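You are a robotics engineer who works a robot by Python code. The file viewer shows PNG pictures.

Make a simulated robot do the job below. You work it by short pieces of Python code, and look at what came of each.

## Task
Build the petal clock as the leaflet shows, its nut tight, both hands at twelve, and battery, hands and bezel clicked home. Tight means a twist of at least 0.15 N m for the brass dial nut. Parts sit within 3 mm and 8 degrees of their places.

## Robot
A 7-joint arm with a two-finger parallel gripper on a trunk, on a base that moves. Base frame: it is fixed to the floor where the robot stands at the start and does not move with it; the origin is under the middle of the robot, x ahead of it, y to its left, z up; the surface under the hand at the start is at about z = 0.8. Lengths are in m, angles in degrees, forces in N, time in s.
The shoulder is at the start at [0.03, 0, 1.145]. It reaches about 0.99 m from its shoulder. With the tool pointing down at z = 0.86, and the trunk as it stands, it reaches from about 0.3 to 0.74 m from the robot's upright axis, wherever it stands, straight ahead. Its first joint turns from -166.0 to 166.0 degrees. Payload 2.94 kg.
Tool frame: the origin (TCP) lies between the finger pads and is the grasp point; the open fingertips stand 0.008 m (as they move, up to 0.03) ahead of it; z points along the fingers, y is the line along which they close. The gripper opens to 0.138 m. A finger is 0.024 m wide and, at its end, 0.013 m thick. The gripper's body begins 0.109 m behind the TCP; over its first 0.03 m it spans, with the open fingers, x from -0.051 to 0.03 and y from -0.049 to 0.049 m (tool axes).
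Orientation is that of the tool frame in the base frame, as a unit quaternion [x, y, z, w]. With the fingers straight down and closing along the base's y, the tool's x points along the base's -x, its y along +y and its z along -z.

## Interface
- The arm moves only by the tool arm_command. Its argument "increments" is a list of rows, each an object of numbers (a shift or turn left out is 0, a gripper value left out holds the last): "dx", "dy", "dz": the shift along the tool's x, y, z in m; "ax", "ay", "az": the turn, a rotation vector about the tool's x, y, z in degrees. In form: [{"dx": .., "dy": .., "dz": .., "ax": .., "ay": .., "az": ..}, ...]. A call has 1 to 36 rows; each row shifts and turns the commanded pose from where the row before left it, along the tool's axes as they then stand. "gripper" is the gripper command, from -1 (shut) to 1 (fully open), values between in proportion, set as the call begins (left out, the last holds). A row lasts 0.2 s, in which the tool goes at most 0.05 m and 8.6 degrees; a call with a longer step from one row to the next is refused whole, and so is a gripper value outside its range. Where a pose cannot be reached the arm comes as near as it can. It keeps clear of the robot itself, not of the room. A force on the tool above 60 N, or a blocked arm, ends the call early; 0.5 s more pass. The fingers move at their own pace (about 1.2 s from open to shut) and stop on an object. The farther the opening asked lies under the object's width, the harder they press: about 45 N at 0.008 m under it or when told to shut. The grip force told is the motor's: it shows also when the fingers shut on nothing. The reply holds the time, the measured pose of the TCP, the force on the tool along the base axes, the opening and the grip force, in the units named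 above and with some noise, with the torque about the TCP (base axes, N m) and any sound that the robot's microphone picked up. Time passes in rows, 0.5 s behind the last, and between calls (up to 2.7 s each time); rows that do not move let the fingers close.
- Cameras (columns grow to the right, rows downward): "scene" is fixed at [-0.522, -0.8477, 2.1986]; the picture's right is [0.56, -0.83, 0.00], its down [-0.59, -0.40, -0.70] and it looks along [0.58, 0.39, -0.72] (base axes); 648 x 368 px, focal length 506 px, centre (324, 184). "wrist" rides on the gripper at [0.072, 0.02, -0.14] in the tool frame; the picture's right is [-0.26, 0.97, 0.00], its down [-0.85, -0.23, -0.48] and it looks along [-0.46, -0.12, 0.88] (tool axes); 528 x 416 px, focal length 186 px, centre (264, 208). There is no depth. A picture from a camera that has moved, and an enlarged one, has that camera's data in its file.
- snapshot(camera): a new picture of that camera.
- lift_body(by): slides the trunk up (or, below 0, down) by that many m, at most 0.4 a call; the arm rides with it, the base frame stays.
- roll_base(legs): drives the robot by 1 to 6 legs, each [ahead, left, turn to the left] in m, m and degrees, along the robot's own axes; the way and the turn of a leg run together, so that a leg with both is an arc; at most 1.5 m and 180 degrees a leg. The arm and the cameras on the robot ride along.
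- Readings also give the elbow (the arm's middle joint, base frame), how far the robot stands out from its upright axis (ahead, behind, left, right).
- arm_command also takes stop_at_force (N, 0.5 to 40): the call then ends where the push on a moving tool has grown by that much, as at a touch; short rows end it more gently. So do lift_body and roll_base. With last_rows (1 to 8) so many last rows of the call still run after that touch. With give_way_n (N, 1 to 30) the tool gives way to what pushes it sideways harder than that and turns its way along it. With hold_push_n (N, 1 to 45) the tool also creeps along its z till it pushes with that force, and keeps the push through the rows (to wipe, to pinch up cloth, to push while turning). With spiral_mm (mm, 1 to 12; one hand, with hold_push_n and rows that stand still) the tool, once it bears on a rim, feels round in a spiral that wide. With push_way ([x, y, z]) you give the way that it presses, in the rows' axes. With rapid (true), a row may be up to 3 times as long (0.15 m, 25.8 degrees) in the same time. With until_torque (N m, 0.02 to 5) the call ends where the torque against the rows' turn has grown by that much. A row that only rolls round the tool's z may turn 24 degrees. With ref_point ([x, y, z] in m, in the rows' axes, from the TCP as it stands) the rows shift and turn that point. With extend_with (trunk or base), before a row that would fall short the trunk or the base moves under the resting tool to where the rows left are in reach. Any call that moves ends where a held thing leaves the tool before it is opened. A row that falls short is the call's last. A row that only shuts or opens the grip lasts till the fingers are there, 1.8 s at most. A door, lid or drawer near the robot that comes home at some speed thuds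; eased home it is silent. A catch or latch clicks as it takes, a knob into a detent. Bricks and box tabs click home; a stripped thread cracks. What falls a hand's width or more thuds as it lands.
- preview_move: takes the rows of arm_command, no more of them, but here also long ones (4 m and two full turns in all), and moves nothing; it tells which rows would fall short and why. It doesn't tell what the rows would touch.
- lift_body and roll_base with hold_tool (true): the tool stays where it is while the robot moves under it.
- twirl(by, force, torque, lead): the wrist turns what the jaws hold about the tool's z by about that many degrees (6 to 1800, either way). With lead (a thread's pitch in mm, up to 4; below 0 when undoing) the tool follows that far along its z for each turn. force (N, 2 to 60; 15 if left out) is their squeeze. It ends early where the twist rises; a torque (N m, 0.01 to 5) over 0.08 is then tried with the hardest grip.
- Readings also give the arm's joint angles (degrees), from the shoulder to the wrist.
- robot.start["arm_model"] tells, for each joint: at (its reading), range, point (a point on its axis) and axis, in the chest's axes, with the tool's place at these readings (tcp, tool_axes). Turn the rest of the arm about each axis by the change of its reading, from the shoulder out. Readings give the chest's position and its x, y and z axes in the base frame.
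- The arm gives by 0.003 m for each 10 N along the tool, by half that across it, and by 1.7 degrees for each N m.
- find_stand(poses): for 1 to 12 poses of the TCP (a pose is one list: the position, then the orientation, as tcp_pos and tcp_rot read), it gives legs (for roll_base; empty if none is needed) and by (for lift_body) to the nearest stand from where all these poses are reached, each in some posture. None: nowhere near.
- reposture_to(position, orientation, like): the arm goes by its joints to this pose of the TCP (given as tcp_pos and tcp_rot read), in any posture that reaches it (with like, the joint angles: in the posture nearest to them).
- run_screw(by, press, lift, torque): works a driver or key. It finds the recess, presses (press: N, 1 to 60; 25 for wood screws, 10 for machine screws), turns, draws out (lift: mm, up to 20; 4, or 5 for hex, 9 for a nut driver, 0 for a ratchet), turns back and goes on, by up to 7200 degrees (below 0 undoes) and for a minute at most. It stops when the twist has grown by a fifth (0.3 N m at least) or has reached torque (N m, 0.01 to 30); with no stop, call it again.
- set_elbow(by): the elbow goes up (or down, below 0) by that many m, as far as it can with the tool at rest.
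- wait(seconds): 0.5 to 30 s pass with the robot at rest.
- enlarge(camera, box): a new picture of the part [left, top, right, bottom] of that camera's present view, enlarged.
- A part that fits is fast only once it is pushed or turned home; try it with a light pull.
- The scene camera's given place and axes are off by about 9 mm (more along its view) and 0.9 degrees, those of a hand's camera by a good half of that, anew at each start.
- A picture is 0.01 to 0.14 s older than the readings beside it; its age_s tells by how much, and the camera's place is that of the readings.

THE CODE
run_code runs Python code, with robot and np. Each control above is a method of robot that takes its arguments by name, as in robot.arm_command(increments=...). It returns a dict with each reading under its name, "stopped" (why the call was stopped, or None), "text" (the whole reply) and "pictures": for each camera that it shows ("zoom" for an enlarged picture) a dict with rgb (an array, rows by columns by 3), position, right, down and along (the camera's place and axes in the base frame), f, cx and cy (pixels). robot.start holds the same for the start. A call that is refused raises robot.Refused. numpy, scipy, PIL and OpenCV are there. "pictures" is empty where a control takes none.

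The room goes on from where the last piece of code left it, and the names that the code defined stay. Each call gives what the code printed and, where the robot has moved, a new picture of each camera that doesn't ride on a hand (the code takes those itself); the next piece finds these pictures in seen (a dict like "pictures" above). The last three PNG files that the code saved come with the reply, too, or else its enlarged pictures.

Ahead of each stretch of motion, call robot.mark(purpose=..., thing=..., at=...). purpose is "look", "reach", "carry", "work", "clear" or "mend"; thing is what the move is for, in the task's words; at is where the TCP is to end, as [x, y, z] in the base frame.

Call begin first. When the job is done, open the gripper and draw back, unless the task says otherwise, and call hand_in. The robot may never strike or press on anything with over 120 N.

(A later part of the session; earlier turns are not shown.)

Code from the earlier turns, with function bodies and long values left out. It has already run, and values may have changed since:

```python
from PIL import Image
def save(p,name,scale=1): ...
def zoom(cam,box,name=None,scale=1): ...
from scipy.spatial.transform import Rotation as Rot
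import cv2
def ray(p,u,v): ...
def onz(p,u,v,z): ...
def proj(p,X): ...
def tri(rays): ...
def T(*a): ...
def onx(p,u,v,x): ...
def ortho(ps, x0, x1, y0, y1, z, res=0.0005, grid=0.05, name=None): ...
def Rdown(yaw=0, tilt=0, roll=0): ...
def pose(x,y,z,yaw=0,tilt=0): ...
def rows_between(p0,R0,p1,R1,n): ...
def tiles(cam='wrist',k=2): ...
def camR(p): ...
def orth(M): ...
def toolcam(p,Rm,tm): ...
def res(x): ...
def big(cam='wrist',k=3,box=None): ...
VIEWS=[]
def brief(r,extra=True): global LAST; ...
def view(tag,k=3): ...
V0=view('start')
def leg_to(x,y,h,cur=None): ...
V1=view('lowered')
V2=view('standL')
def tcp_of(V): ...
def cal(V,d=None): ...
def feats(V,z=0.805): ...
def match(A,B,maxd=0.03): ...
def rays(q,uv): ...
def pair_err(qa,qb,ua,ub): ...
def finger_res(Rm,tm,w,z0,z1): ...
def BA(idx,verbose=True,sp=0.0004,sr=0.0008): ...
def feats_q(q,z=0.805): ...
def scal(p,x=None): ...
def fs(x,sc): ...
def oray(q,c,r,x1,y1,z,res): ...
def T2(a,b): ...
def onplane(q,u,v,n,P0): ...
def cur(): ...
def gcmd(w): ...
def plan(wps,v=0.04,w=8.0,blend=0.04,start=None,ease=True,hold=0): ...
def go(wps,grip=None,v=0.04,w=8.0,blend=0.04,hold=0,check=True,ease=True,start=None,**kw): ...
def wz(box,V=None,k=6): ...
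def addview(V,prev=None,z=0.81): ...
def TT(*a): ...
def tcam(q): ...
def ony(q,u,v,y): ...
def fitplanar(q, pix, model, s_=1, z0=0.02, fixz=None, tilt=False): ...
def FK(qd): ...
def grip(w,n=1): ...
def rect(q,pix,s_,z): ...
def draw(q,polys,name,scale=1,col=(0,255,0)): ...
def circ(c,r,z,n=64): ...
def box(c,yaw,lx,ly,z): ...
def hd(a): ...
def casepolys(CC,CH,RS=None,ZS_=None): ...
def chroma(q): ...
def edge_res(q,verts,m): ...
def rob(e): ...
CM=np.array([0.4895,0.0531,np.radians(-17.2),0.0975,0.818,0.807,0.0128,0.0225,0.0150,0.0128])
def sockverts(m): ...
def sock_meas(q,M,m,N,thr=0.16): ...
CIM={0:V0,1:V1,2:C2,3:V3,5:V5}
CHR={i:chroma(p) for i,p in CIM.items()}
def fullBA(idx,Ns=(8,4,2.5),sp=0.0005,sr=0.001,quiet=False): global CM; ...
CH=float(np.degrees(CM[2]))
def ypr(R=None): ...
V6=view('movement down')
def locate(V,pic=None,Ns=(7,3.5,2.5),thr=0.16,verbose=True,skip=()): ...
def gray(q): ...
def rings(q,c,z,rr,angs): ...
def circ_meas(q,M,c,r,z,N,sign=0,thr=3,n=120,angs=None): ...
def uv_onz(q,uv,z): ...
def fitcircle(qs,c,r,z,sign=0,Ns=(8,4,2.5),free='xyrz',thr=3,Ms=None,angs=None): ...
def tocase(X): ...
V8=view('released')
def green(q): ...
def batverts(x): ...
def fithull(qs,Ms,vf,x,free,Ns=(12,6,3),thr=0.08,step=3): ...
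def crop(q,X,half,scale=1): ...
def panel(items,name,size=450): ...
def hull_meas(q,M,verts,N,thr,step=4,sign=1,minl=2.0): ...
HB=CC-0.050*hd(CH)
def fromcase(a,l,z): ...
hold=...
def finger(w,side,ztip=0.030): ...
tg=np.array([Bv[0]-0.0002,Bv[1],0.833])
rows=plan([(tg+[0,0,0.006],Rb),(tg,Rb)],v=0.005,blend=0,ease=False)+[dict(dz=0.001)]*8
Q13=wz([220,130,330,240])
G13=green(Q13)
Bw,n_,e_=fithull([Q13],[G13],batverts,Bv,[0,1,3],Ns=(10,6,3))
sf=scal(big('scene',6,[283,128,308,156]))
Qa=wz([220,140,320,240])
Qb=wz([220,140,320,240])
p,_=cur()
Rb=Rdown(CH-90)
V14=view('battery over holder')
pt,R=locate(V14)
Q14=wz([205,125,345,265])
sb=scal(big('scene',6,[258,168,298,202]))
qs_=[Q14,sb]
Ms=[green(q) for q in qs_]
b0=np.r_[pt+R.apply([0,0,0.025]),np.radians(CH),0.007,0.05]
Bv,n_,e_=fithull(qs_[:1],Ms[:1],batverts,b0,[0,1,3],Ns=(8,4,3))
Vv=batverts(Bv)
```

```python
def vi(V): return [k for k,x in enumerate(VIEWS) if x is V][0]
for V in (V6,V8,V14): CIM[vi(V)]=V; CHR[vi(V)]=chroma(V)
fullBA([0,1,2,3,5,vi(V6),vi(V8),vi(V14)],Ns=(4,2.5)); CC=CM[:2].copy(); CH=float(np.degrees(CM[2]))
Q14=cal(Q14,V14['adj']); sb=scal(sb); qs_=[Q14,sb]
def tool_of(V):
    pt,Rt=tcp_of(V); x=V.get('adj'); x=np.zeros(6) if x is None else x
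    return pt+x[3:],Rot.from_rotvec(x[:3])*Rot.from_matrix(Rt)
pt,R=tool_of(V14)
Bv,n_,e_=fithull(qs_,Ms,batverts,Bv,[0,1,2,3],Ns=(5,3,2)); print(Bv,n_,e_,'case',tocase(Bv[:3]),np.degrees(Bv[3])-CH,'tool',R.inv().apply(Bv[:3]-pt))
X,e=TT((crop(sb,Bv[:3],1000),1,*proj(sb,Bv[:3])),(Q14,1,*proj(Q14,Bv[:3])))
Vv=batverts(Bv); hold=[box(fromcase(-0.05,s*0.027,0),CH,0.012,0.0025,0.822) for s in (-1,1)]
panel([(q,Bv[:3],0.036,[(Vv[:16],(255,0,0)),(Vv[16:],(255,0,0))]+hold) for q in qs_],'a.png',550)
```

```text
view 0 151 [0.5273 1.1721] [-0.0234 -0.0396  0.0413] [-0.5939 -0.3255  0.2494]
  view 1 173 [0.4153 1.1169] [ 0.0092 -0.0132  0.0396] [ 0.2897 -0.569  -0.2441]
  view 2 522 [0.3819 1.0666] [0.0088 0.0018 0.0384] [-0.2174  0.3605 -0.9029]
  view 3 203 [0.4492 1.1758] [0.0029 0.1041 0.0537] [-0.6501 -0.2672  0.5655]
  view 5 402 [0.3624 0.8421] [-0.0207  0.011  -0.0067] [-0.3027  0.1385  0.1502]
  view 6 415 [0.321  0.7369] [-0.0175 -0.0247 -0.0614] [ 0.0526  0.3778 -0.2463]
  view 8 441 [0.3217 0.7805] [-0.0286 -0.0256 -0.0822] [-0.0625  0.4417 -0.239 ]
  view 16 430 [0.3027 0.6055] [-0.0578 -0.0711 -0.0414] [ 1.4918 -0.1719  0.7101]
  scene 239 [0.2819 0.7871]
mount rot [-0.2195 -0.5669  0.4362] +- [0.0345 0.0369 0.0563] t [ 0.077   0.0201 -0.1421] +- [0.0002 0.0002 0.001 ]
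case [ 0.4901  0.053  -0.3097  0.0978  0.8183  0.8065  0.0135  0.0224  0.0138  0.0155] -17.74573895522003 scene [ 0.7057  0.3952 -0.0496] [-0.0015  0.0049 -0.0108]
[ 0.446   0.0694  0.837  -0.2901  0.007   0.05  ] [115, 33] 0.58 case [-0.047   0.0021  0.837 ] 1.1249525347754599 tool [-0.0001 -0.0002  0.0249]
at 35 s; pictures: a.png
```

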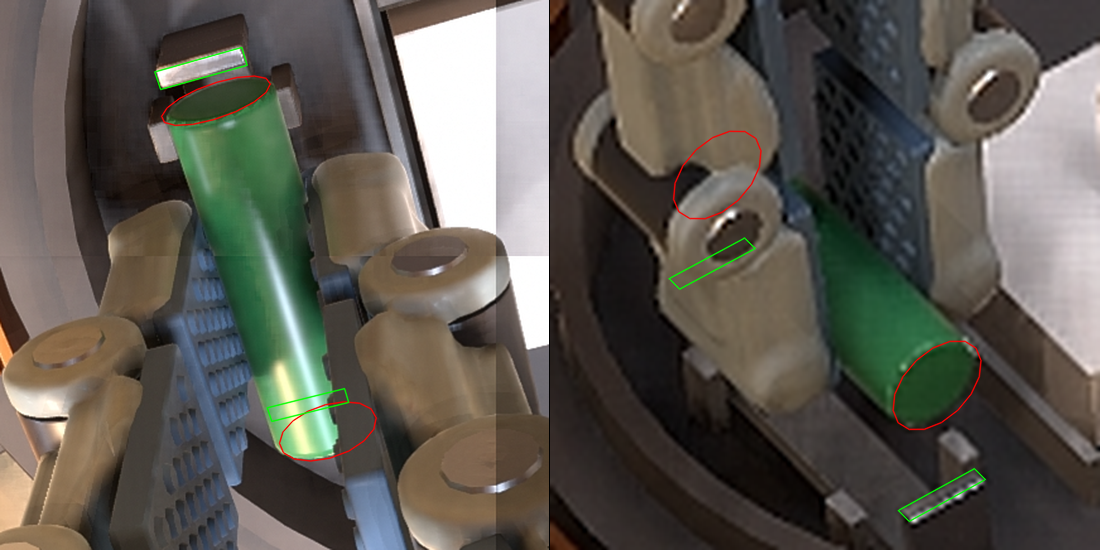

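```python
def rel(d,R=None,start=None,**kw):
    p,R0=start or cur(); return go([(p+np.array(d,float),R)],start=(p,R0),**kw)
d=-0.003*hd(CH)-0.0021*hd(CH+90); p,R0=cur()
r=go([(p+np.r_[d,-0.003],Rdown(CH-90)),(p+np.r_[d,-0.0065],Rdown(CH-90))],v=0.004,blend=0,ease=False,hold=1)
V15=view('battery at holder'); pt,R=locate(V15); bc=pt+R.apply([-0.0001,-0.0002,0.0249]); print(tocase(bc))
Q15=wz([215,125,335,250]); Vv=batverts(np.r_[bc,np.radians(CH),0.007,0.05]); sb=scal(big('scene',6,[258,168,298,202]))
panel([(q,bc,0.036,[(Vv[:16],(255,0,0)),(Vv[16:],(255,0,0))]+hold) for q in (Q15,sb)],'a.png',550)
```

```text
t 35.9 p [0.4412, 0.0677, 0.8556] ypr [-107.57    0.05    0.32] F [0.6, 0.1, 0.2] T [0.02, -0.01, 0.02] open 0.014 gf 21.3 | stop: None | joints allow a turn about the tool's z of: [100.0, -250.0]
locate 449 [0.3127 0.6234] adj [-0.0216 -0.0385  0.0316] [ 1.7495  0.6211 -0.3159] tool [0.4429 0.0683 0.8553] [-107.5345    0.0405    0.3634]
[-0.0496  0.0001  0.8304]
at 36 s; pictures: scene, a.png
```

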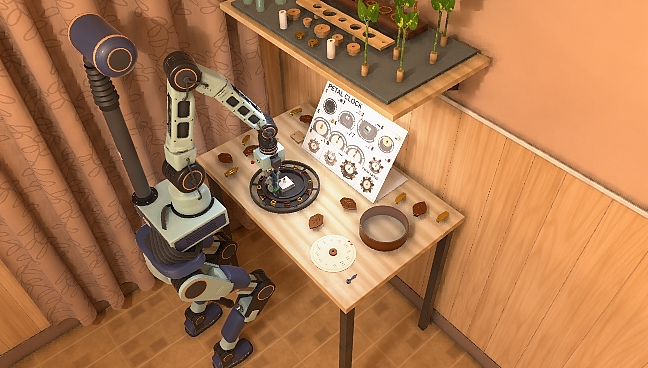

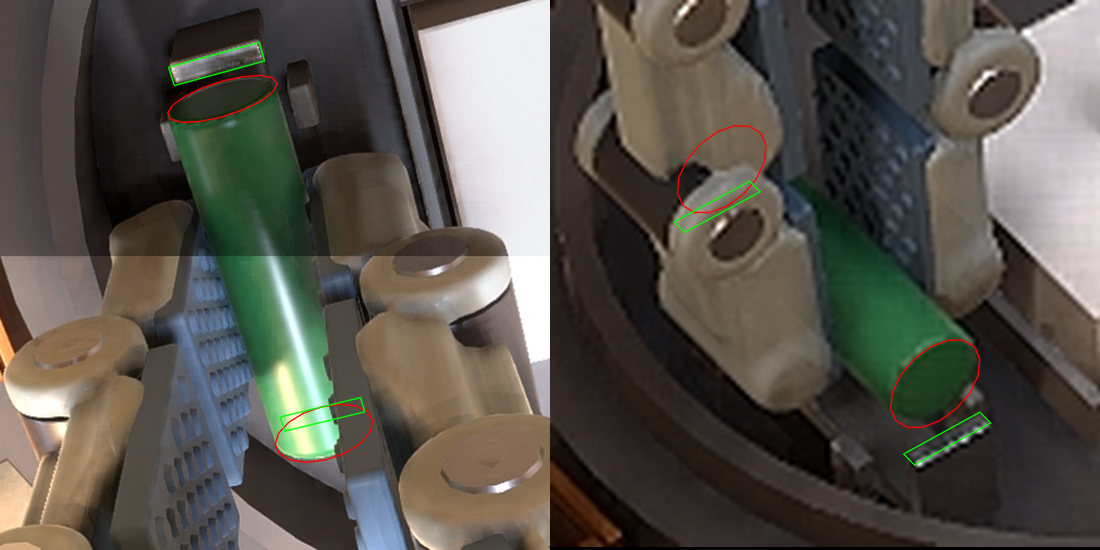

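```python
robot.mark(purpose='work',thing='battery',at=[*HB,0.842])
p,_=cur(); d=-0.0003*hd(CH)-0.0002*hd(CH+90)
r=go([(p+np.r_[d,-0.002],None),(p+np.r_[d,-0.018],None)],v=0.002,blend=0,ease=False,stop_at_force=7)
V16=view('battery pressed'); pt,R=locate(V16); bc=pt+R.apply([-0.0001,-0.0002,0.0249]); print(tocase(bc))
```

```text
t 38.1 p [0.4405, 0.067, 0.8441] ypr [-107.57    0.05    0.32] F [0.6, 0.2, -5.1] T [-0.01, -0.06, 0.01] open 0.014 gf 21.6 | stop: stopped in row 9: the force on the tool changed by as much as was asked; the commanded pose now lies on the row's line, as far along as the tool got | joints allow a turn about the tool's z of: [160.0, -310.0] / stopped in row 9: the force on the tool changed by as much as was asked; the commanded pose now lies on the row's line, as far along as the tool got
locate 468 [0.2879 0.6124] adj [ 0.0019 -0.0205  0.0182] [ 2.1485  1.0883 -0.3718] tool [0.4426 0.0681 0.8437] [-107.5479    0.0575    0.3392]
[-0.0499 -0.0002  0.8188]
at 38 s; pictures: scene, 404_zoom.png, 405_zoom.png, 406_zoom.png
```

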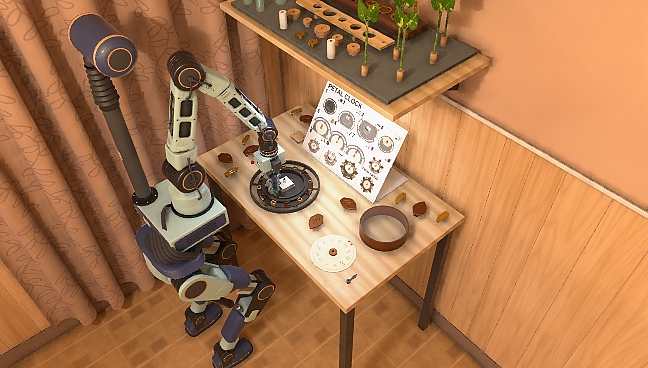

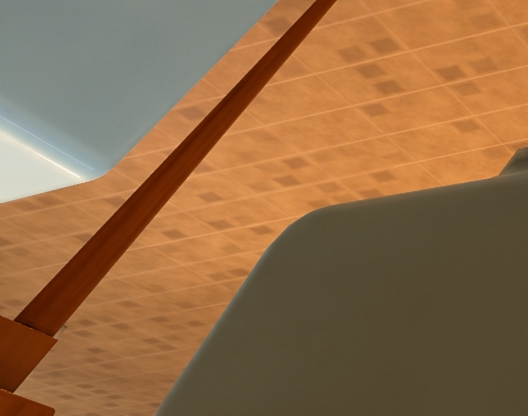

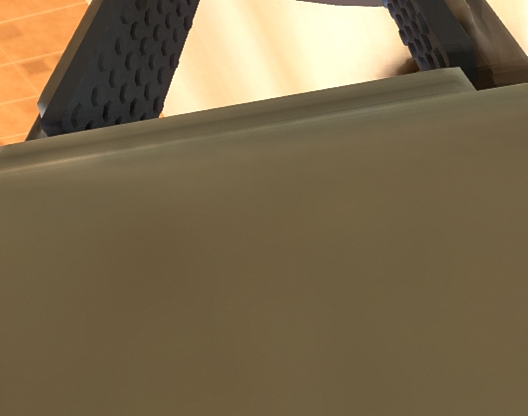

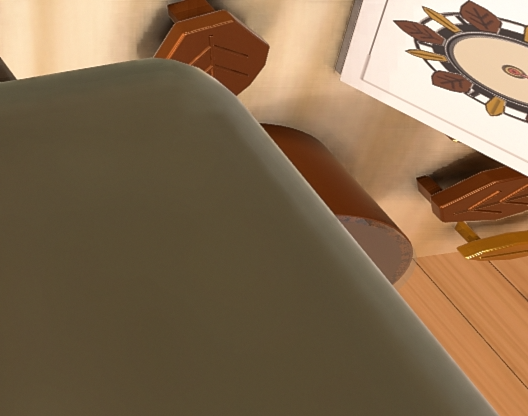

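```python
r=brief(robot.arm_command(increments=[dict(dz=0.001)]*8+[dict(dz=0.0)]*2)); print(r['text'].split('\n')[-3:])
V17=view('battery pressed'); pt,R=locate(V17); bc=pt+R.apply([-0.0001,-0.0002,0.0249]); print(tocase(bc))
Q17=wz([215,125,335,250]); Vv=batverts(np.r_[bc,np.radians(CH),0.007,0.05]); sb=scal(big('scene',6,[258,168,298,202]))
panel([(q,bc,0.036,[(Vv[:16],(255,0,0)),(Vv[16:],(255,0,0))]+hold) for q in (Q17,sb)],'a.png',500)
```

```text
t 40.2 p [0.4408, 0.0683, 0.8404] ypr [-107.57   -0.02    0.41] F [-1.5, 1.6, 11.1] T [-0.02, 0.08, -0.01] open 0.014 gf 20.6 | stop: None | mean force: [-1.78, 1.44, 11.51] / joints allow a turn about the tool's z of: [160.0, -310.0] / heard: snap
['chest position: [0.1525, 0.222, 1.0461]', 'chest axes: [[0.9712, -0.2384, 0.0008], [0.2384, 0.9712, -0.0003], [-0.0007, 0.0004, 1.0]]', 'heard: snap']
locate 482 [0.2977 0.601 ] adj [-0.0153 -0.0324  0.0181] [ 2.0363 -0.2878  0.6666] tool [0.4428 0.068  0.8411] [-107.5482   -0.023     0.4481]
[-0.0496 -0.0003  0.8162]
at 40 s; pictures: scene, a.png
```

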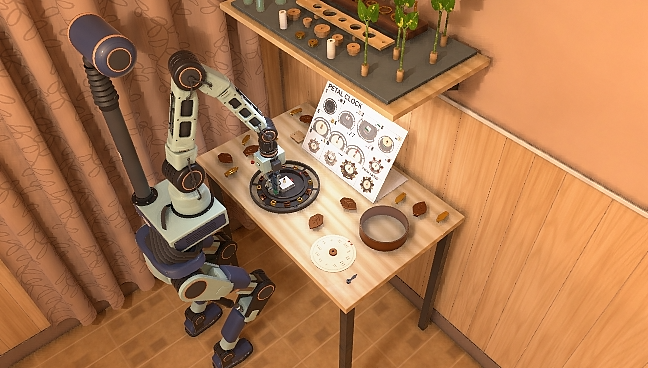

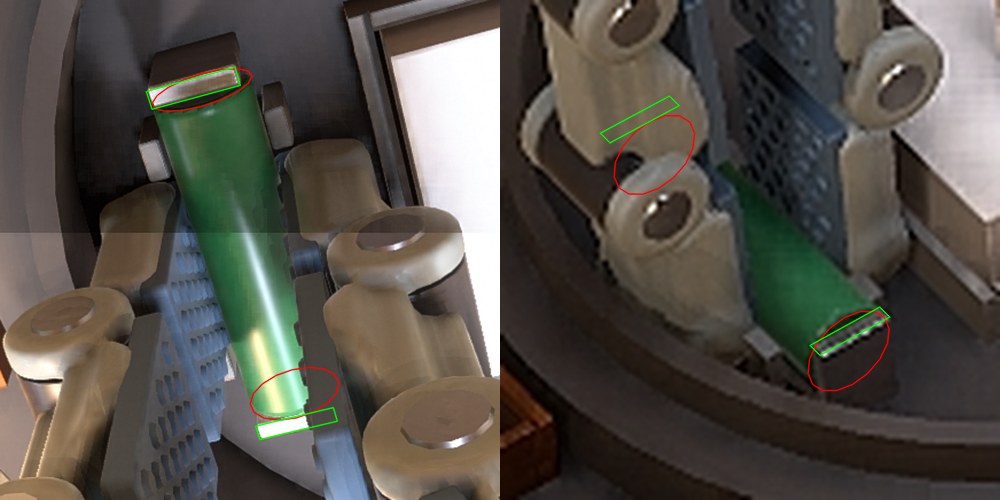

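```python
r=brief(robot.arm_command(increments=[dict(dz=-0.002)]*3+[dict(dz=-0.001)]+[dict(dz=0.0)]*3))
V18=view('battery pull'); pt,R=locate(V18); bc=pt+R.apply([-0.0001,-0.0002,0.0249]); print(tocase(bc))
sd=scal(big('scene',6,[305,228,365,288]))
a=ortho(sd,0.19,0.43,-0.41,-0.17,0.8015,res=0.0003,grid=0.02,name='a.png')
```

```text
t 41.7 p [0.4406, 0.0683, 0.8408] ypr [-107.41    0.14    0.39] F [0.2, -1.3, -5.9] T [-0.04, -0.02, -0.01] open 0.014 gf 21.0 | stop: None | mean force: [0.29, -0.77, -5.89] / joints allow a turn about the tool's z of: [160.0, -310.0]
locate 482 [0.2702 0.6559] adj [-0.0218 -0.0096 -0.0732] [ 2.0349 -0.3143  0.5338] tool [0.4426 0.068  0.8413] [-107.4788    0.1235    0.4039]
[-0.0498 -0.0003  0.8164]
at 42 s; pictures: scene, a.png
```

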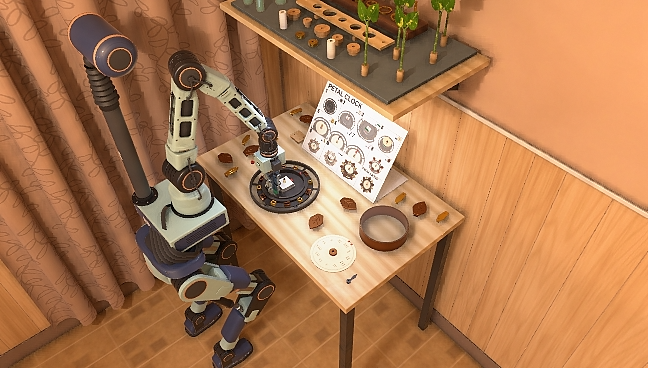

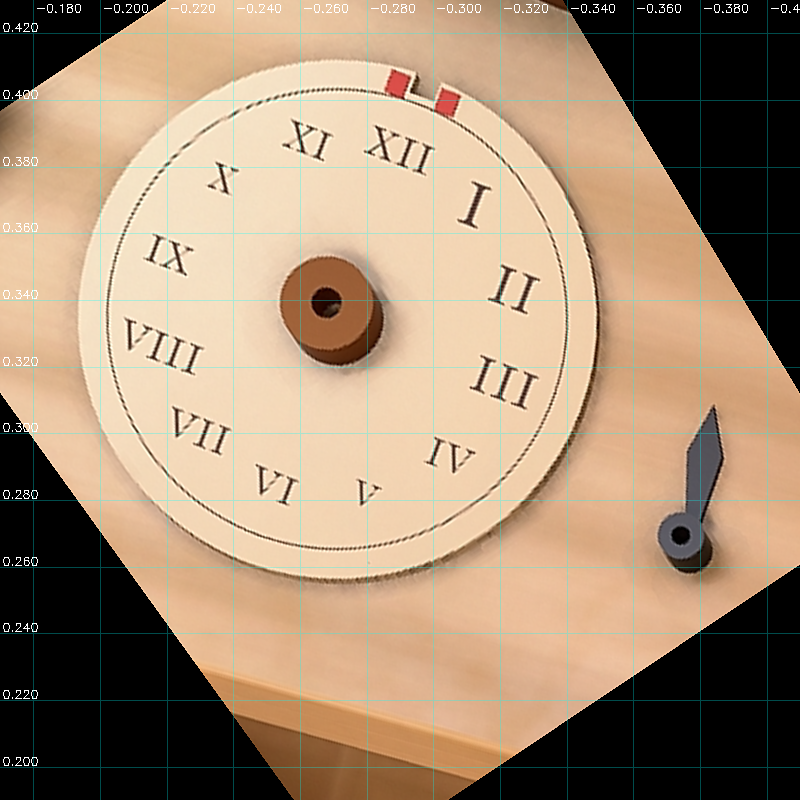

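```python
sd=scal(sd); qs_=[cal(V0),cal(V1),cal(V2),sd]
D0=fitcircle(qs_,np.array([0.334,-0.271]),0.078,0.8005,-1,Ns=(6,3,2)); print('dial',D0)
H0=fitcircle([cal(V0),cal(V1)],np.array([0.334,-0.271]),0.014,0.807,-1,Ns=(6,3,2),Ms=[chroma(V0)*100,chroma(V1)*100],free='xyr'); print('hub',H0)
DC=D0[0][:2]
robot.mark(purpose='clear',thing='battery',at=[*HB,0.885])
p,R0=cur(); p=p+[0,0,0.002]; Rd=Rdown(-20)
rows=[dict(dz=0.0015),dict(dz=0.0)]+plan([(np.r_[p[:2],0.875],None)],start=(p-[0,0,0.0015],R0),v=0.015)
r=brief(robot.arm_command(increments=rows,gripper=gcmd(0.0178)))
robot.mark(purpose='reach',thing='dial',at=[*DC,0.833])
p,_=cur()
r=go([(p+[-0.008,-0.03,0.018],Rdown(-100)),([*DC,0.89],Rd),([*DC,0.862],Rd)],grip=0.045,blend=0.03); print(r['joint angles'])
V19=view('over dial'); Q19=wz([170,70,380,290],k=5); save(Q19,'a.png')
sb=scal(big('scene',6,[258,168,298,202])); save(sb,'b.png',2.5)
```

```text
dial (array([ 0.3347, -0.2709,  0.0777,  0.8009]), [119, 119, 117, 118], 0.117)
hub (array([ 0.3348, -0.2713,  0.0136,  0.807 ]), [120, 105], 0.132)
t 43.4 p [0.4416, 0.0661, 0.8759] ypr [-107.41    0.14    0.39] F [-0.2, 0.4, 0.0] T [0.0, 0.04, 0.01] open 0.0176 gf 0.1 | stop: None | joints allow a turn about the tool's z of: [100.0, -250.0]
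t 46.5 p [0.3341, -0.2702, 0.8612] ypr [-20.04   0.02   0.11] F [-0.1, -0.2, 0.5] T [0.01, 0.01, 0.0] open 0.0447 gf 0.1 | stop: None | joints allow a turn about the tool's z of: [270.0, -160.0]
[47.0, 32.8, -15.9, 98.6, 11.1, 50.4, -61.3]
at 47 s; pictures: scene, a.png, b.png
```

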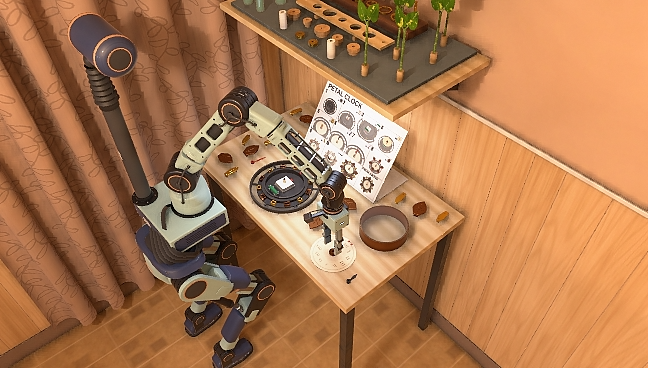

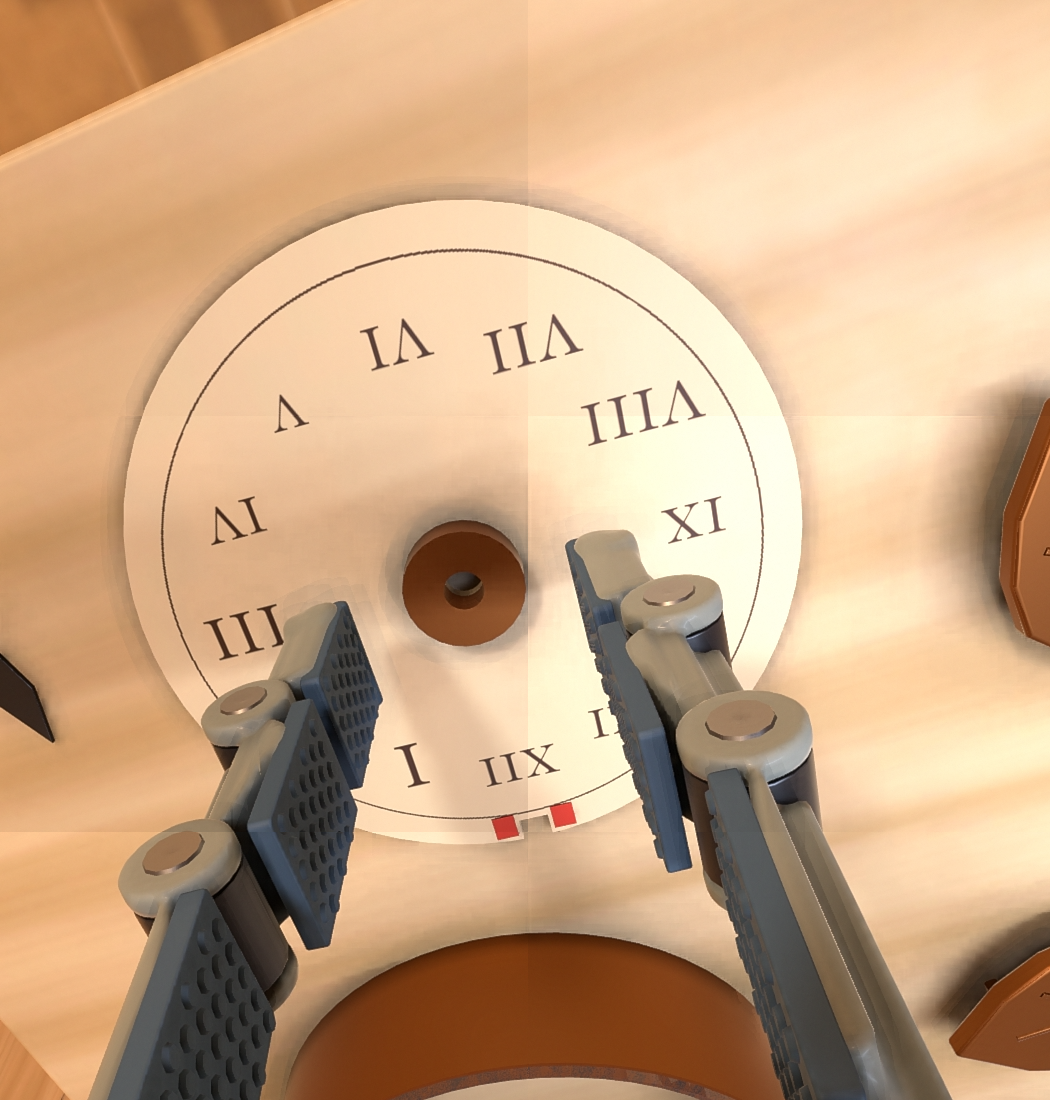

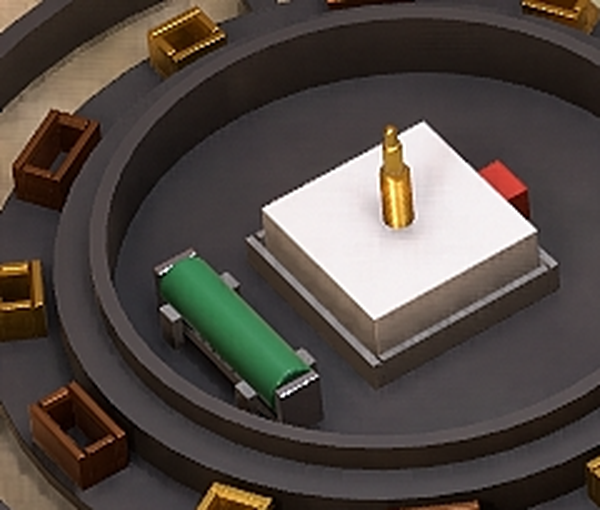

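```python
def blue(q): return cv2.GaussianBlur(np.asarray(q['rgb']).astype(np.float32)[...,2],(0,0),0.7)
def red(q): return cv2.GaussianBlur(np.asarray(q['rgb']).astype(np.float32)[...,0],(0,0),0.7)
D1=fitcircle([Q19],DC,0.0777,0.8009,-1,Ns=(10,4,2),free='xyz',Ms=[blue(Q19)],thr=12); print('dial',D1)
D1=fitcircle([Q19],DC,0.0777,0.8009,-1,Ns=(10,4,2),free='xyr',Ms=[blue(Q19)],thr=12); print('dial',D1)
Hh=fitcircle([Q19],D1[0][:2],0.0138,0.807,+1,Ns=(6,3,2),free='rz',angs=np.arange(-100,70,4)); print('hub top',Hh)
Ho=fitcircle([Q19],D1[0][:2],0.0045,Hh[0][3],+1,Ns=(4,3,2),free='xyr',Ms=[red(Q19)]); print('hole',Ho)
def redblobs(q,z,minA=60):
    a=np.asarray(q['rgb']).astype(int); m=((a[...,0]>150)&(a[...,1]<0.45*a[...,0])&(np.abs(a[...,1]-a[...,2])<22)).astype(np.uint8)
    n,lab,st,ce=cv2.connectedComponentsWithStats(m); return [(onz(q,*(ce[i]+0.5),z),st[i,4]) for i in range(1,n) if st[i,4]>minA]
bl=redblobs(Q19,0.8009); print(bl); mid=np.mean([b[0] for b in bl],0)[:2]-D1[0][:2]; DH=np.degrees(np.arctan2(mid[1],mid[0])); print(DH,np.linalg.norm(mid))
print('notch',[onz(Q19,u,v,0.8009) for u,v in ((520,821),(547,816))])
```

```text
dial (array([ 0.3354, -0.2723,  0.0777,  0.8014]), [100], 0.042)
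dial (array([ 0.3355, -0.2724,  0.0779,  0.8009]), [100], 0.042)
hub top (array([ 0.3355, -0.2724,  0.0139,  0.8086]), [42], 0.031)
hole (array([ 0.3355, -0.2724,  0.0045,  0.8086]), [114], 0.032)
[(array([ 0.4063, -0.2906,  0.8009]), np.int32(431)), (array([ 0.4008, -0.3056,  0.8009]), np.int32(420))]
-20.679318455798324 0.07273092824785181
notch [array([ 0.4013, -0.3011,  0.8009]), array([ 0.4042, -0.2943,  0.8009])]
at 47 s; pictures: none, as the robot has not moved
```

```python
DC=D1[0][:2]; Rd=Rdown(DH)
rows=plan([([*DC,0.846],Rd),([*DC,0.836],Rd)],v=0.005,blend=0,ease=False)+[dict(dz=0.001)]*7
r=brief(robot.arm_command(increments=rows,stop_at_force=3,gripper=gcmd(0.036)))
print(cur()[1].inv().apply(np.r_[DC,0.8009]-cur()[0]))
r=brief(robot.arm_command(increments=[dict(dz=-0.0003),dict(dx=0.0)],gripper=gcmd(0.022)))
V20=view('dial gripped',k=1); Q20=wz([140,50,410,320],k=4); save(Q20,'a.png',0.7)
def dial_in(q,c,z,fz=True):
    Dd=fitcircle([q],c,0.0779,z,-1,Ns=(10,4,2),free='xyz' if fz else 'xy',Ms=[blue(q)],thr=12)
    Ho=fitcircle([q],Dd[0][:2],0.0045,Dd[0][3]+0.0077,+1,Ns=(4,3,2),free='xy',Ms=[red(q)])
    return Dd,Ho
print(dial_in(Q20,DC,0.8009)); print(redblobs(Q20,0.8009))
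```

```text
t 49.5 p [0.3345, -0.272, 0.8323] ypr [-20.62   0.02   0.11] F [0.8, 0.6, -0.4] T [-0.03, -0.02, 0.02] open 0.0355 gf 0.1 | stop: stopped in row 12: the force on the tool changed by as much as was asked; the commanded pose now lies on the row's line, as far along as the tool got | joints allow a turn about the tool's z of: [270.0, -160.0] / stopped in row 12: the force on the tool changed by as much as was asked; the commanded pose now lies on the row's line, as far along as the tool got
[-0.0011 -0.0001  0.0314]
t 50.5 p [0.3345, -0.272, 0.8323] ypr [-20.73   0.02   0.11] F [0.3, 0.2, 0.4] T [0.02, -0.07, -0.01] open 0.0276 gf 27.2 | stop: None | joints allow a turn about the tool's z of: [270.0, -160.0]
((array([ 0.3344, -0.2719,  0.0779,  0.7999]), [98], 0.036), (array([ 0.3344, -0.2721,  0.0045,  0.8076]), [113], 0.03))
[(array([ 0.4045, -0.29  ,  0.8009]), np.int32(322)), (array([ 0.3988, -0.305 ,  0.8009]), np.int32(317))]
at 51 s; pictures: scene, a.png
```

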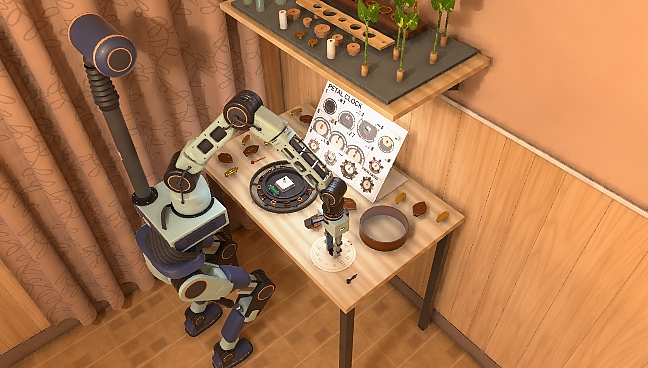

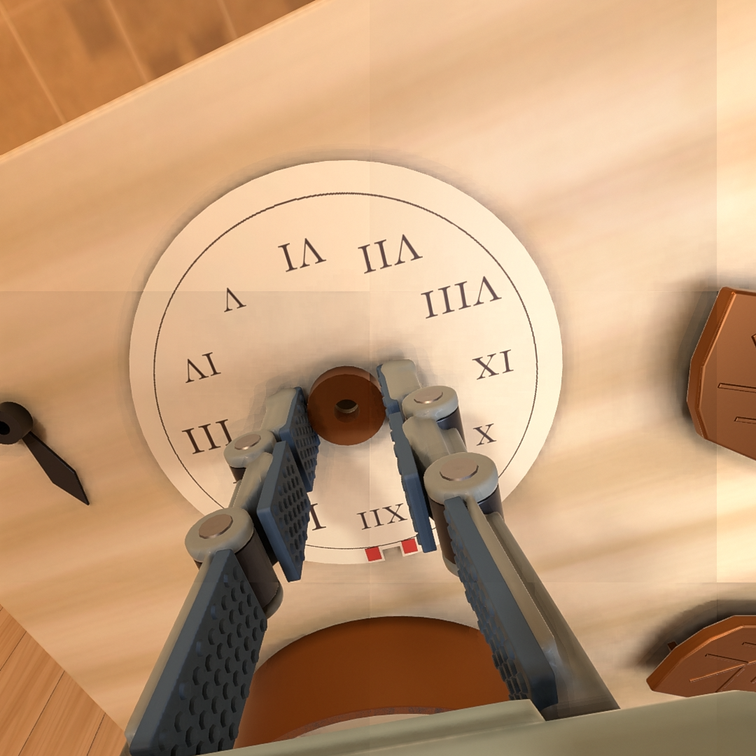

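```python
SHAFT=CC+0.0006*hd(CH)+0.0003*hd(CH+90)
robot.mark(purpose='carry',thing='dial',at=[*SHAFT,0.861])
p,_=cur(); Rc=Rdown(CH)
r=go([([p[0],p[1],0.915],None),([*SHAFT,0.915],Rc),([*SHAFT,0.899],Rc)],v=0.035,blend=0.025)
V21=view('dial over shaft'); pt,R=locate(V21); Q21=wz([140,50,410,320],k=4); save(Q21,'a.png',0.9)
Dd,Ho=dial_in(Q21,pt[:2],pt[2]-0.0324); print(Dd,Ho,tocase(Ho[0][[0,1,3]])); bl=redblobs(Q21,Dd[0][3]); print(bl)
sb=scal(big('scene',6,[255,155,315,215])); draw(sb,[circ(Dd[0][:2],0.0779,Dd[0][3])],'b.png',2)
```

```text
t 52.3 p [0.3748, -0.1872, 0.9151] ypr [-20.17  -0.02  -0.11] F [0.4, -0.3, -0.3] T [-0.06, 0.01, 0.0] open 0.0214 gf 0.0 | stop: stopped in row 7: the held thing left the tool; the commanded pose is now the measured one | joints allow a turn about the tool's z of: [270.0, -130.0] / stopped in row 7: the held thing left the tool; the commanded pose is now the measured one
locate 335 [0.4388 1.2099] adj [ 0.0093  0.0758 -0.0672] [ 0.0561 -0.5693 -0.4088] tool [ 0.3749 -0.1878  0.9147] [-20.2359   0.0543  -0.1303]
(array([ 0.3772, -0.1861,  0.0779,  0.8812]), [3], 0.0) (array([ 0.3772, -0.1866,  0.0045,  0.8889]), [9], 0.057) [-0.0345 -0.2626  0.8889]
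[(array([ 0.3759, -0.242 ,  0.8812]), np.int32(137)), (array([ 0.3721, -0.2517,  0.8812]), np.int32(179))]
at 52 s; pictures: scene, a.png, b.png
```

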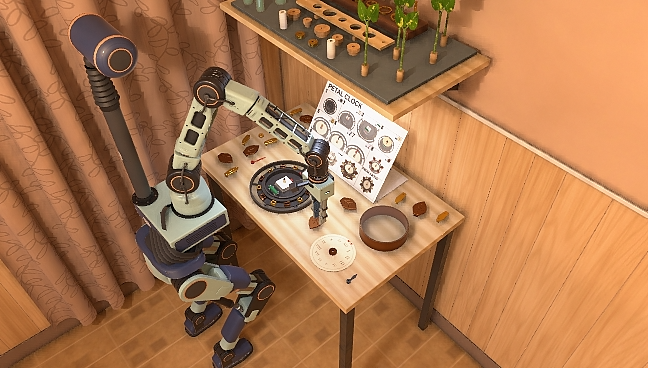

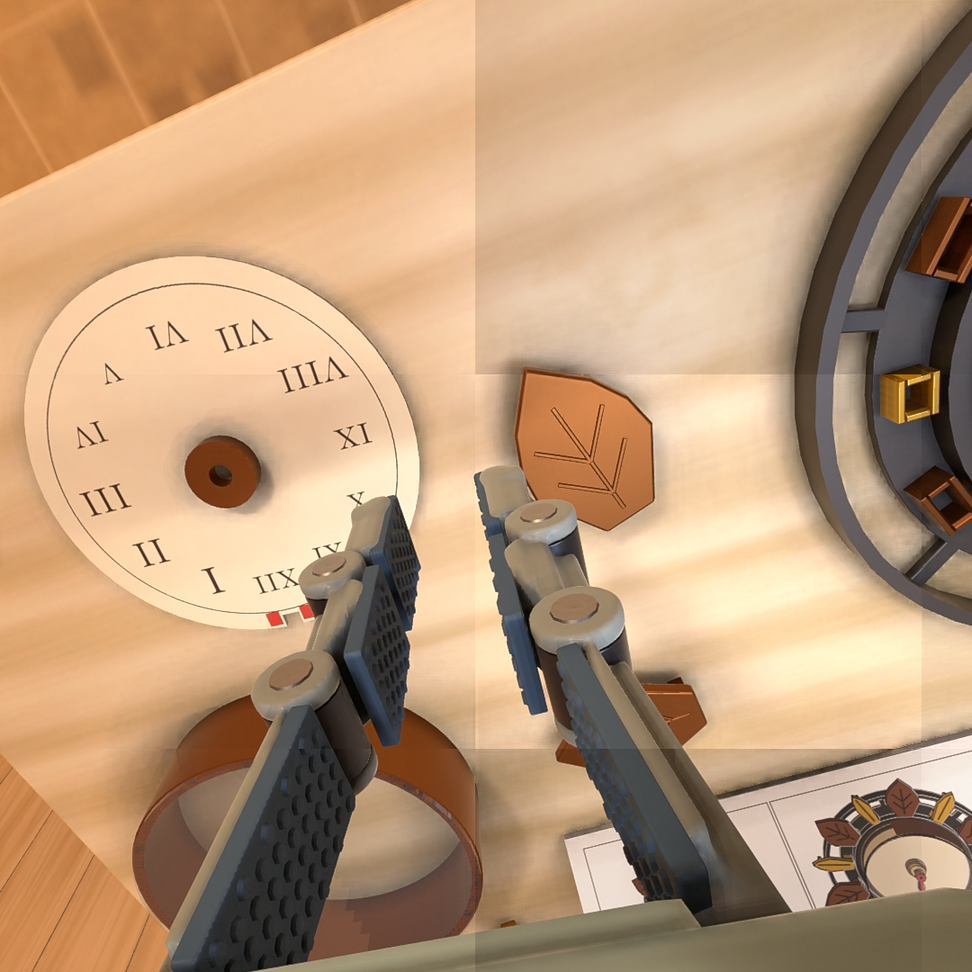

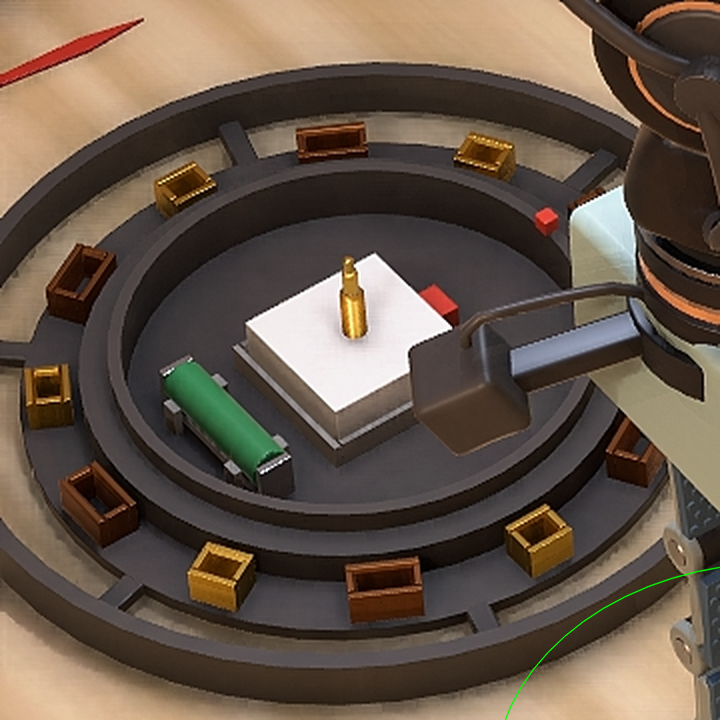

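```python
D2=fitcircle([Q21],DC,0.0779,0.8009,-1,Ns=(10,4,2),free='xy',Ms=[blue(Q21)],thr=12); print(D2, D0)
sd2=scal(big('scene',6,[305,228,365,288]))
print('scene now',fitcircle([sd2],DC,0.0779,0.8009,-1,Ns=(10,4,2),free='xy',Ms=[blue(sd2)],thr=8),'before',fitcircle([sd],DC,0.0779,0.8009,-1,Ns=(10,4,2),free='xy',Ms=[blue(sd)],thr=8))
for s_ in (sd,sd2):
    bl=redblobs(s_,0.8009,15); print(bl)
qt=tcam(Q20); panel([(qt,[0,0,0.015],0.035,[finger(0.0276,-1,0.032),finger(0.0276,1,0.032)]),(tcam(Qa),[0,0,0.015],0.035,[finger(0.014,-1,0.032),finger(0.014,1,0.032)])],'a.png',650)
Qf=wz([225,150,325,260]); sf=scal(big('scene',6,[305,195,335,230])); pt,R=tool_of(V21)
panel([(tcam(Qf),[0,0,0.015],0.035,[]),(sf,pt-[0,0,0.01],0.035,[R.apply(finger(0.0214,s,0.032))+pt for s in (1,)])],'b.png',650)
```

```text
(array([ 0.3363, -0.268 ,  0.0779,  0.8009]), [101], 0.178) (array([ 0.3347, -0.2709,  0.0777,  0.8009]), [119, 119, 117, 118], 0.117)
scene now (array([ 0.336 , -0.2687,  0.0779,  0.8009]), [117], 0.082) before (array([ 0.3348, -0.2709,  0.0779,  0.8009]), [117], 0.092)
[(array([ 0.4054, -0.2888,  0.8009]), np.int32(85)), (array([ 0.3997, -0.3037,  0.8009]), np.int32(89))]
[(array([ 0.4065, -0.287 ,  0.8009]), np.int32(86)), (array([ 0.4008, -0.302 ,  0.8009]), np.int32(90))]
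at 52 s; pictures: a.png, b.png
```

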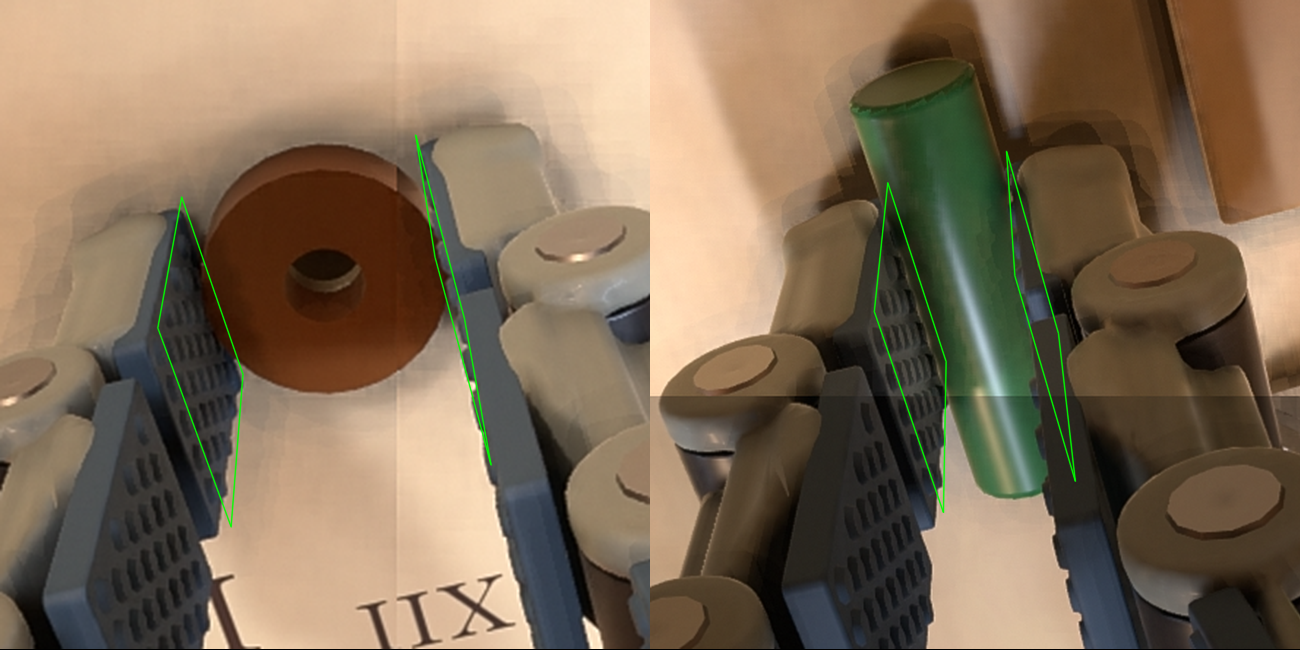

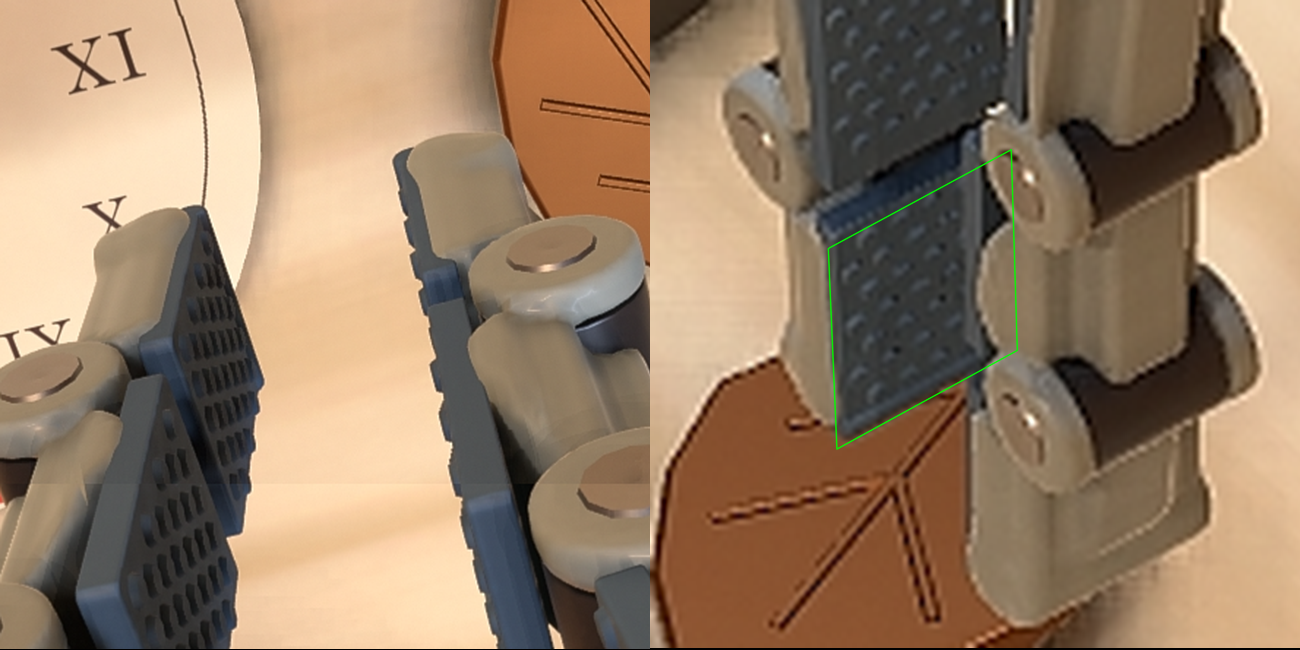

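```python
DC=np.array([0.3360,-0.2690]); DH=-21.1; Rd=Rdown(DH)
robot.mark(purpose='mend',thing='dial',at=[*DC,0.832])
r=go([([*DC,0.875],Rd),([*DC,0.842],Rd)],grip=0.036,v=0.035,blend=0.02)
V22=view('over dial 2',k=1); Q22=wz([140,50,410,320],k=4); Dd,Ho=dial_in(Q22,DC,0.8009,False); print(Dd,Ho)
c=Dd[0][:2]; p,_=cur()
rows=plan([([*c,0.836],Rd)],v=0.003,ease=False)+[dict(dz=0.001)]*8+[dict(dz=0.0015)]
r=brief(robot.arm_command(increments=rows,stop_at_force=3,last_rows=1))
r=brief(robot.arm_command(increments=[dict(dx=0.0)]*2,gripper=gcmd(0.0245)))
def dial_tool():
    V=view('d',k=1); q=tcam(wz([160,60,390,300],k=4)); VIEWS.pop()
    x=np.array([0,0,0.0317,0,0.]); M=blue(q); t=np.linspace(0,2*np.pi,90,endpoint=False); ring=np.stack([0.0779*np.cos(t),0.0779*np.sin(t),0*t],1)
    x,n_,e_=fithull([q],[M],lambda x:Rot.from_rotvec([x[3],x[4],0]).apply(ring)+x[:3],x,range(5),Ns=(10,4,2),thr=12)
    print('dial in tool mm',x[:3]*1000,'tilt',np.degrees(x[3:]),n_,e_); return x,q
x,q=dial_tool()
r=brief(robot.arm_command(increments=[dict(dz=-0.002)]*5))
x,q=dial_tool(); save(q,'a.png',0.6)
```

```text
t 53.9 p [0.3367, -0.2703, 0.8427] ypr [-21.2    0.11  -0.02] F [-0.3, 0.0, -0.3] T [-0.02, 0.02, -0.04] open 0.036 gf 0.0 | stop: None | joints allow a turn about the tool's z of: [270.0, -170.0]
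(array([ 0.3361, -0.2695,  0.0779,  0.8009]), [98], 0.096) (array([ 0.336 , -0.2694,  0.0045,  0.8086]), [120], 0.031)
t 56.4 p [0.3352, -0.2685, 0.8321] ypr [-21.2    0.09  -0.13] F [-0.4, -0.3, 1.8] T [0.05, -0.03, 0.0] open 0.036 gf 0.1 | stop: None | joints allow a turn about the tool's z of: [270.0, -170.0] / a touch in row 8; it went on from row 12
t 57.4 p [0.3353, -0.2684, 0.8318] ypr [-21.2   0.    0. ] F [-0.2, 1.1, 3.8] T [0.02, 0.0, 0.03] open 0.0279 gf 16.5 | stop: None | mean force: [-0.2, -0.29, 2.97] / joints allow a turn about the tool's z of: [270.0, -170.0]
dial in tool mm [-0.2915 -0.1094 32.0858] tilt [-0.1165 -0.102 ] [489] 0.1
t 58.8 p [0.3359, -0.2696, 0.8406] ypr [-21.2   0.    0. ] F [0.3, 0.8, -1.6] T [0.01, 0.02, 0.01] open 0.0279 gf 15.5 | stop: None | joints allow a turn about the tool's z of: [270.0, -170.0]
dial in tool mm [-0.2797 -0.1103 32.0699] tilt [-0.1351 -0.1113] [486] 0.11
at 59 s; pictures: scene, a.png
```

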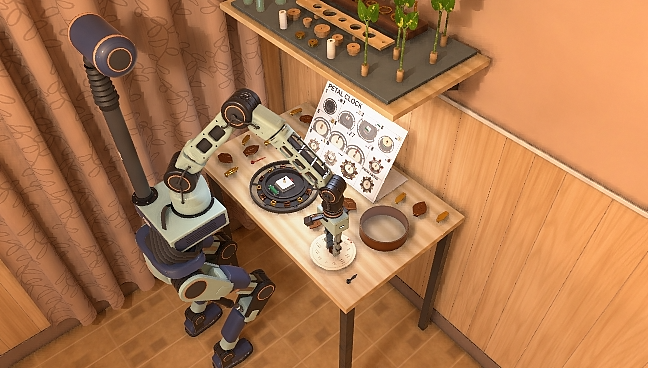

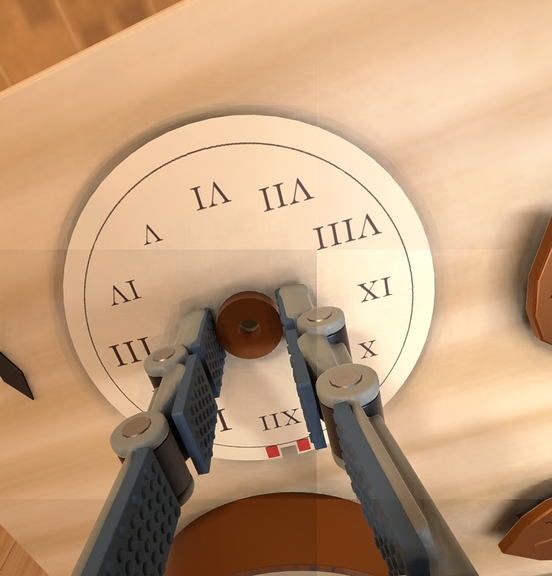

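```python
robot.mark(purpose='carry',thing='dial',at=[*SHAFT,0.861])
p,_=cur(); Rc=Rdown(CH); mid=p[:2]+(SHAFT-p[:2])*0.38
r=go([([p[0],p[1],0.872],None),([*mid,0.878],Rdown(-19.7))],v=0.012,blend=0.02)
x,q=dial_tool(); save(q,'a.png',0.4)
```

```text
t 62.5 p [0.3926, -0.1473, 0.8779] ypr [-19.58  -0.15  -0.21] F [0.8, -0.5, -0.8] T [0.02, 0.02, 0.01] open 0.0279 gf 15.8 | stop: None | joints allow a turn about the tool's z of: [270.0, -190.0]
dial in tool mm [-0.2878 -0.0984 32.0436] tilt [-0.1491 -0.084 ] [486] 0.11
at 62 s; pictures: scene, a.png
```

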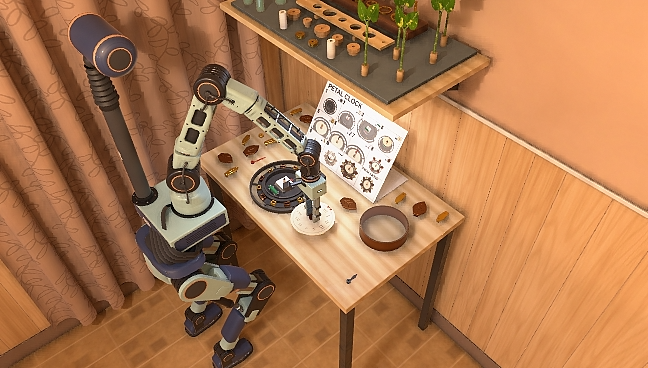

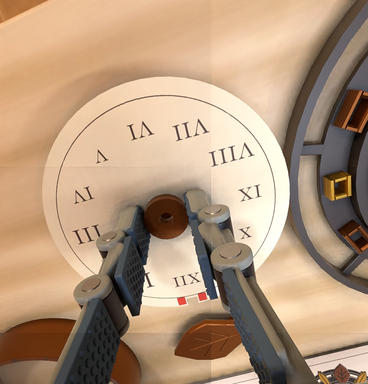

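```python
p,_=cur(); mid=p[:2]+(SHAFT-p[:2])*0.45
r=go([([*mid,0.903],Rc),([*SHAFT,0.903],Rc),([*SHAFT,0.898],Rc)],v=0.013,blend=0.03)
V23=view('dial over shaft'); pt,R=locate(V23); x,q=dial_tool(); Q23=cal(q,V23['adj']); Q23['rd']=V23['rd']; Q23=cal(Q23,V23['adj'])
c=pt+R.apply(x[:3]); bl=redblobs(Q23,c[2]); mid=np.mean([b[0] for b in bl],0)[:2]-c[:2]
print('dial centre',tocase(c),'notch',np.degrees(np.arctan2(mid[1],mid[0]))-CH,len(bl))
save(wz([120,30,430,340],k=3),'a.png',0.8)
```

```text
t 66.8 p [0.4924, 0.0558, 0.8981] ypr [-17.61   0.02   0.11] F [0.6, 1.5, -0.5] T [0.01, -0.01, 0.02] open 0.0279 gf 16.2 | stop: None | joints allow a turn about the tool's z of: [190.0, -160.0]
locate 264 [0.4176 0.9381] adj [-0.0493 -0.0141 -0.081 ] [ 0.0245 -0.6384  0.4103] tool [0.4924 0.0552 0.8985] [-17.6866  -0.0108   0.0705]
dial in tool mm [-0.2456 -0.0942 31.9896] tilt [-0.0923 -0.1662] [489] 0.11
dial centre [0.0018 0.0027 0.8665] notch 0.14949564183983455 2
at 67 s; pictures: scene, a.png
```

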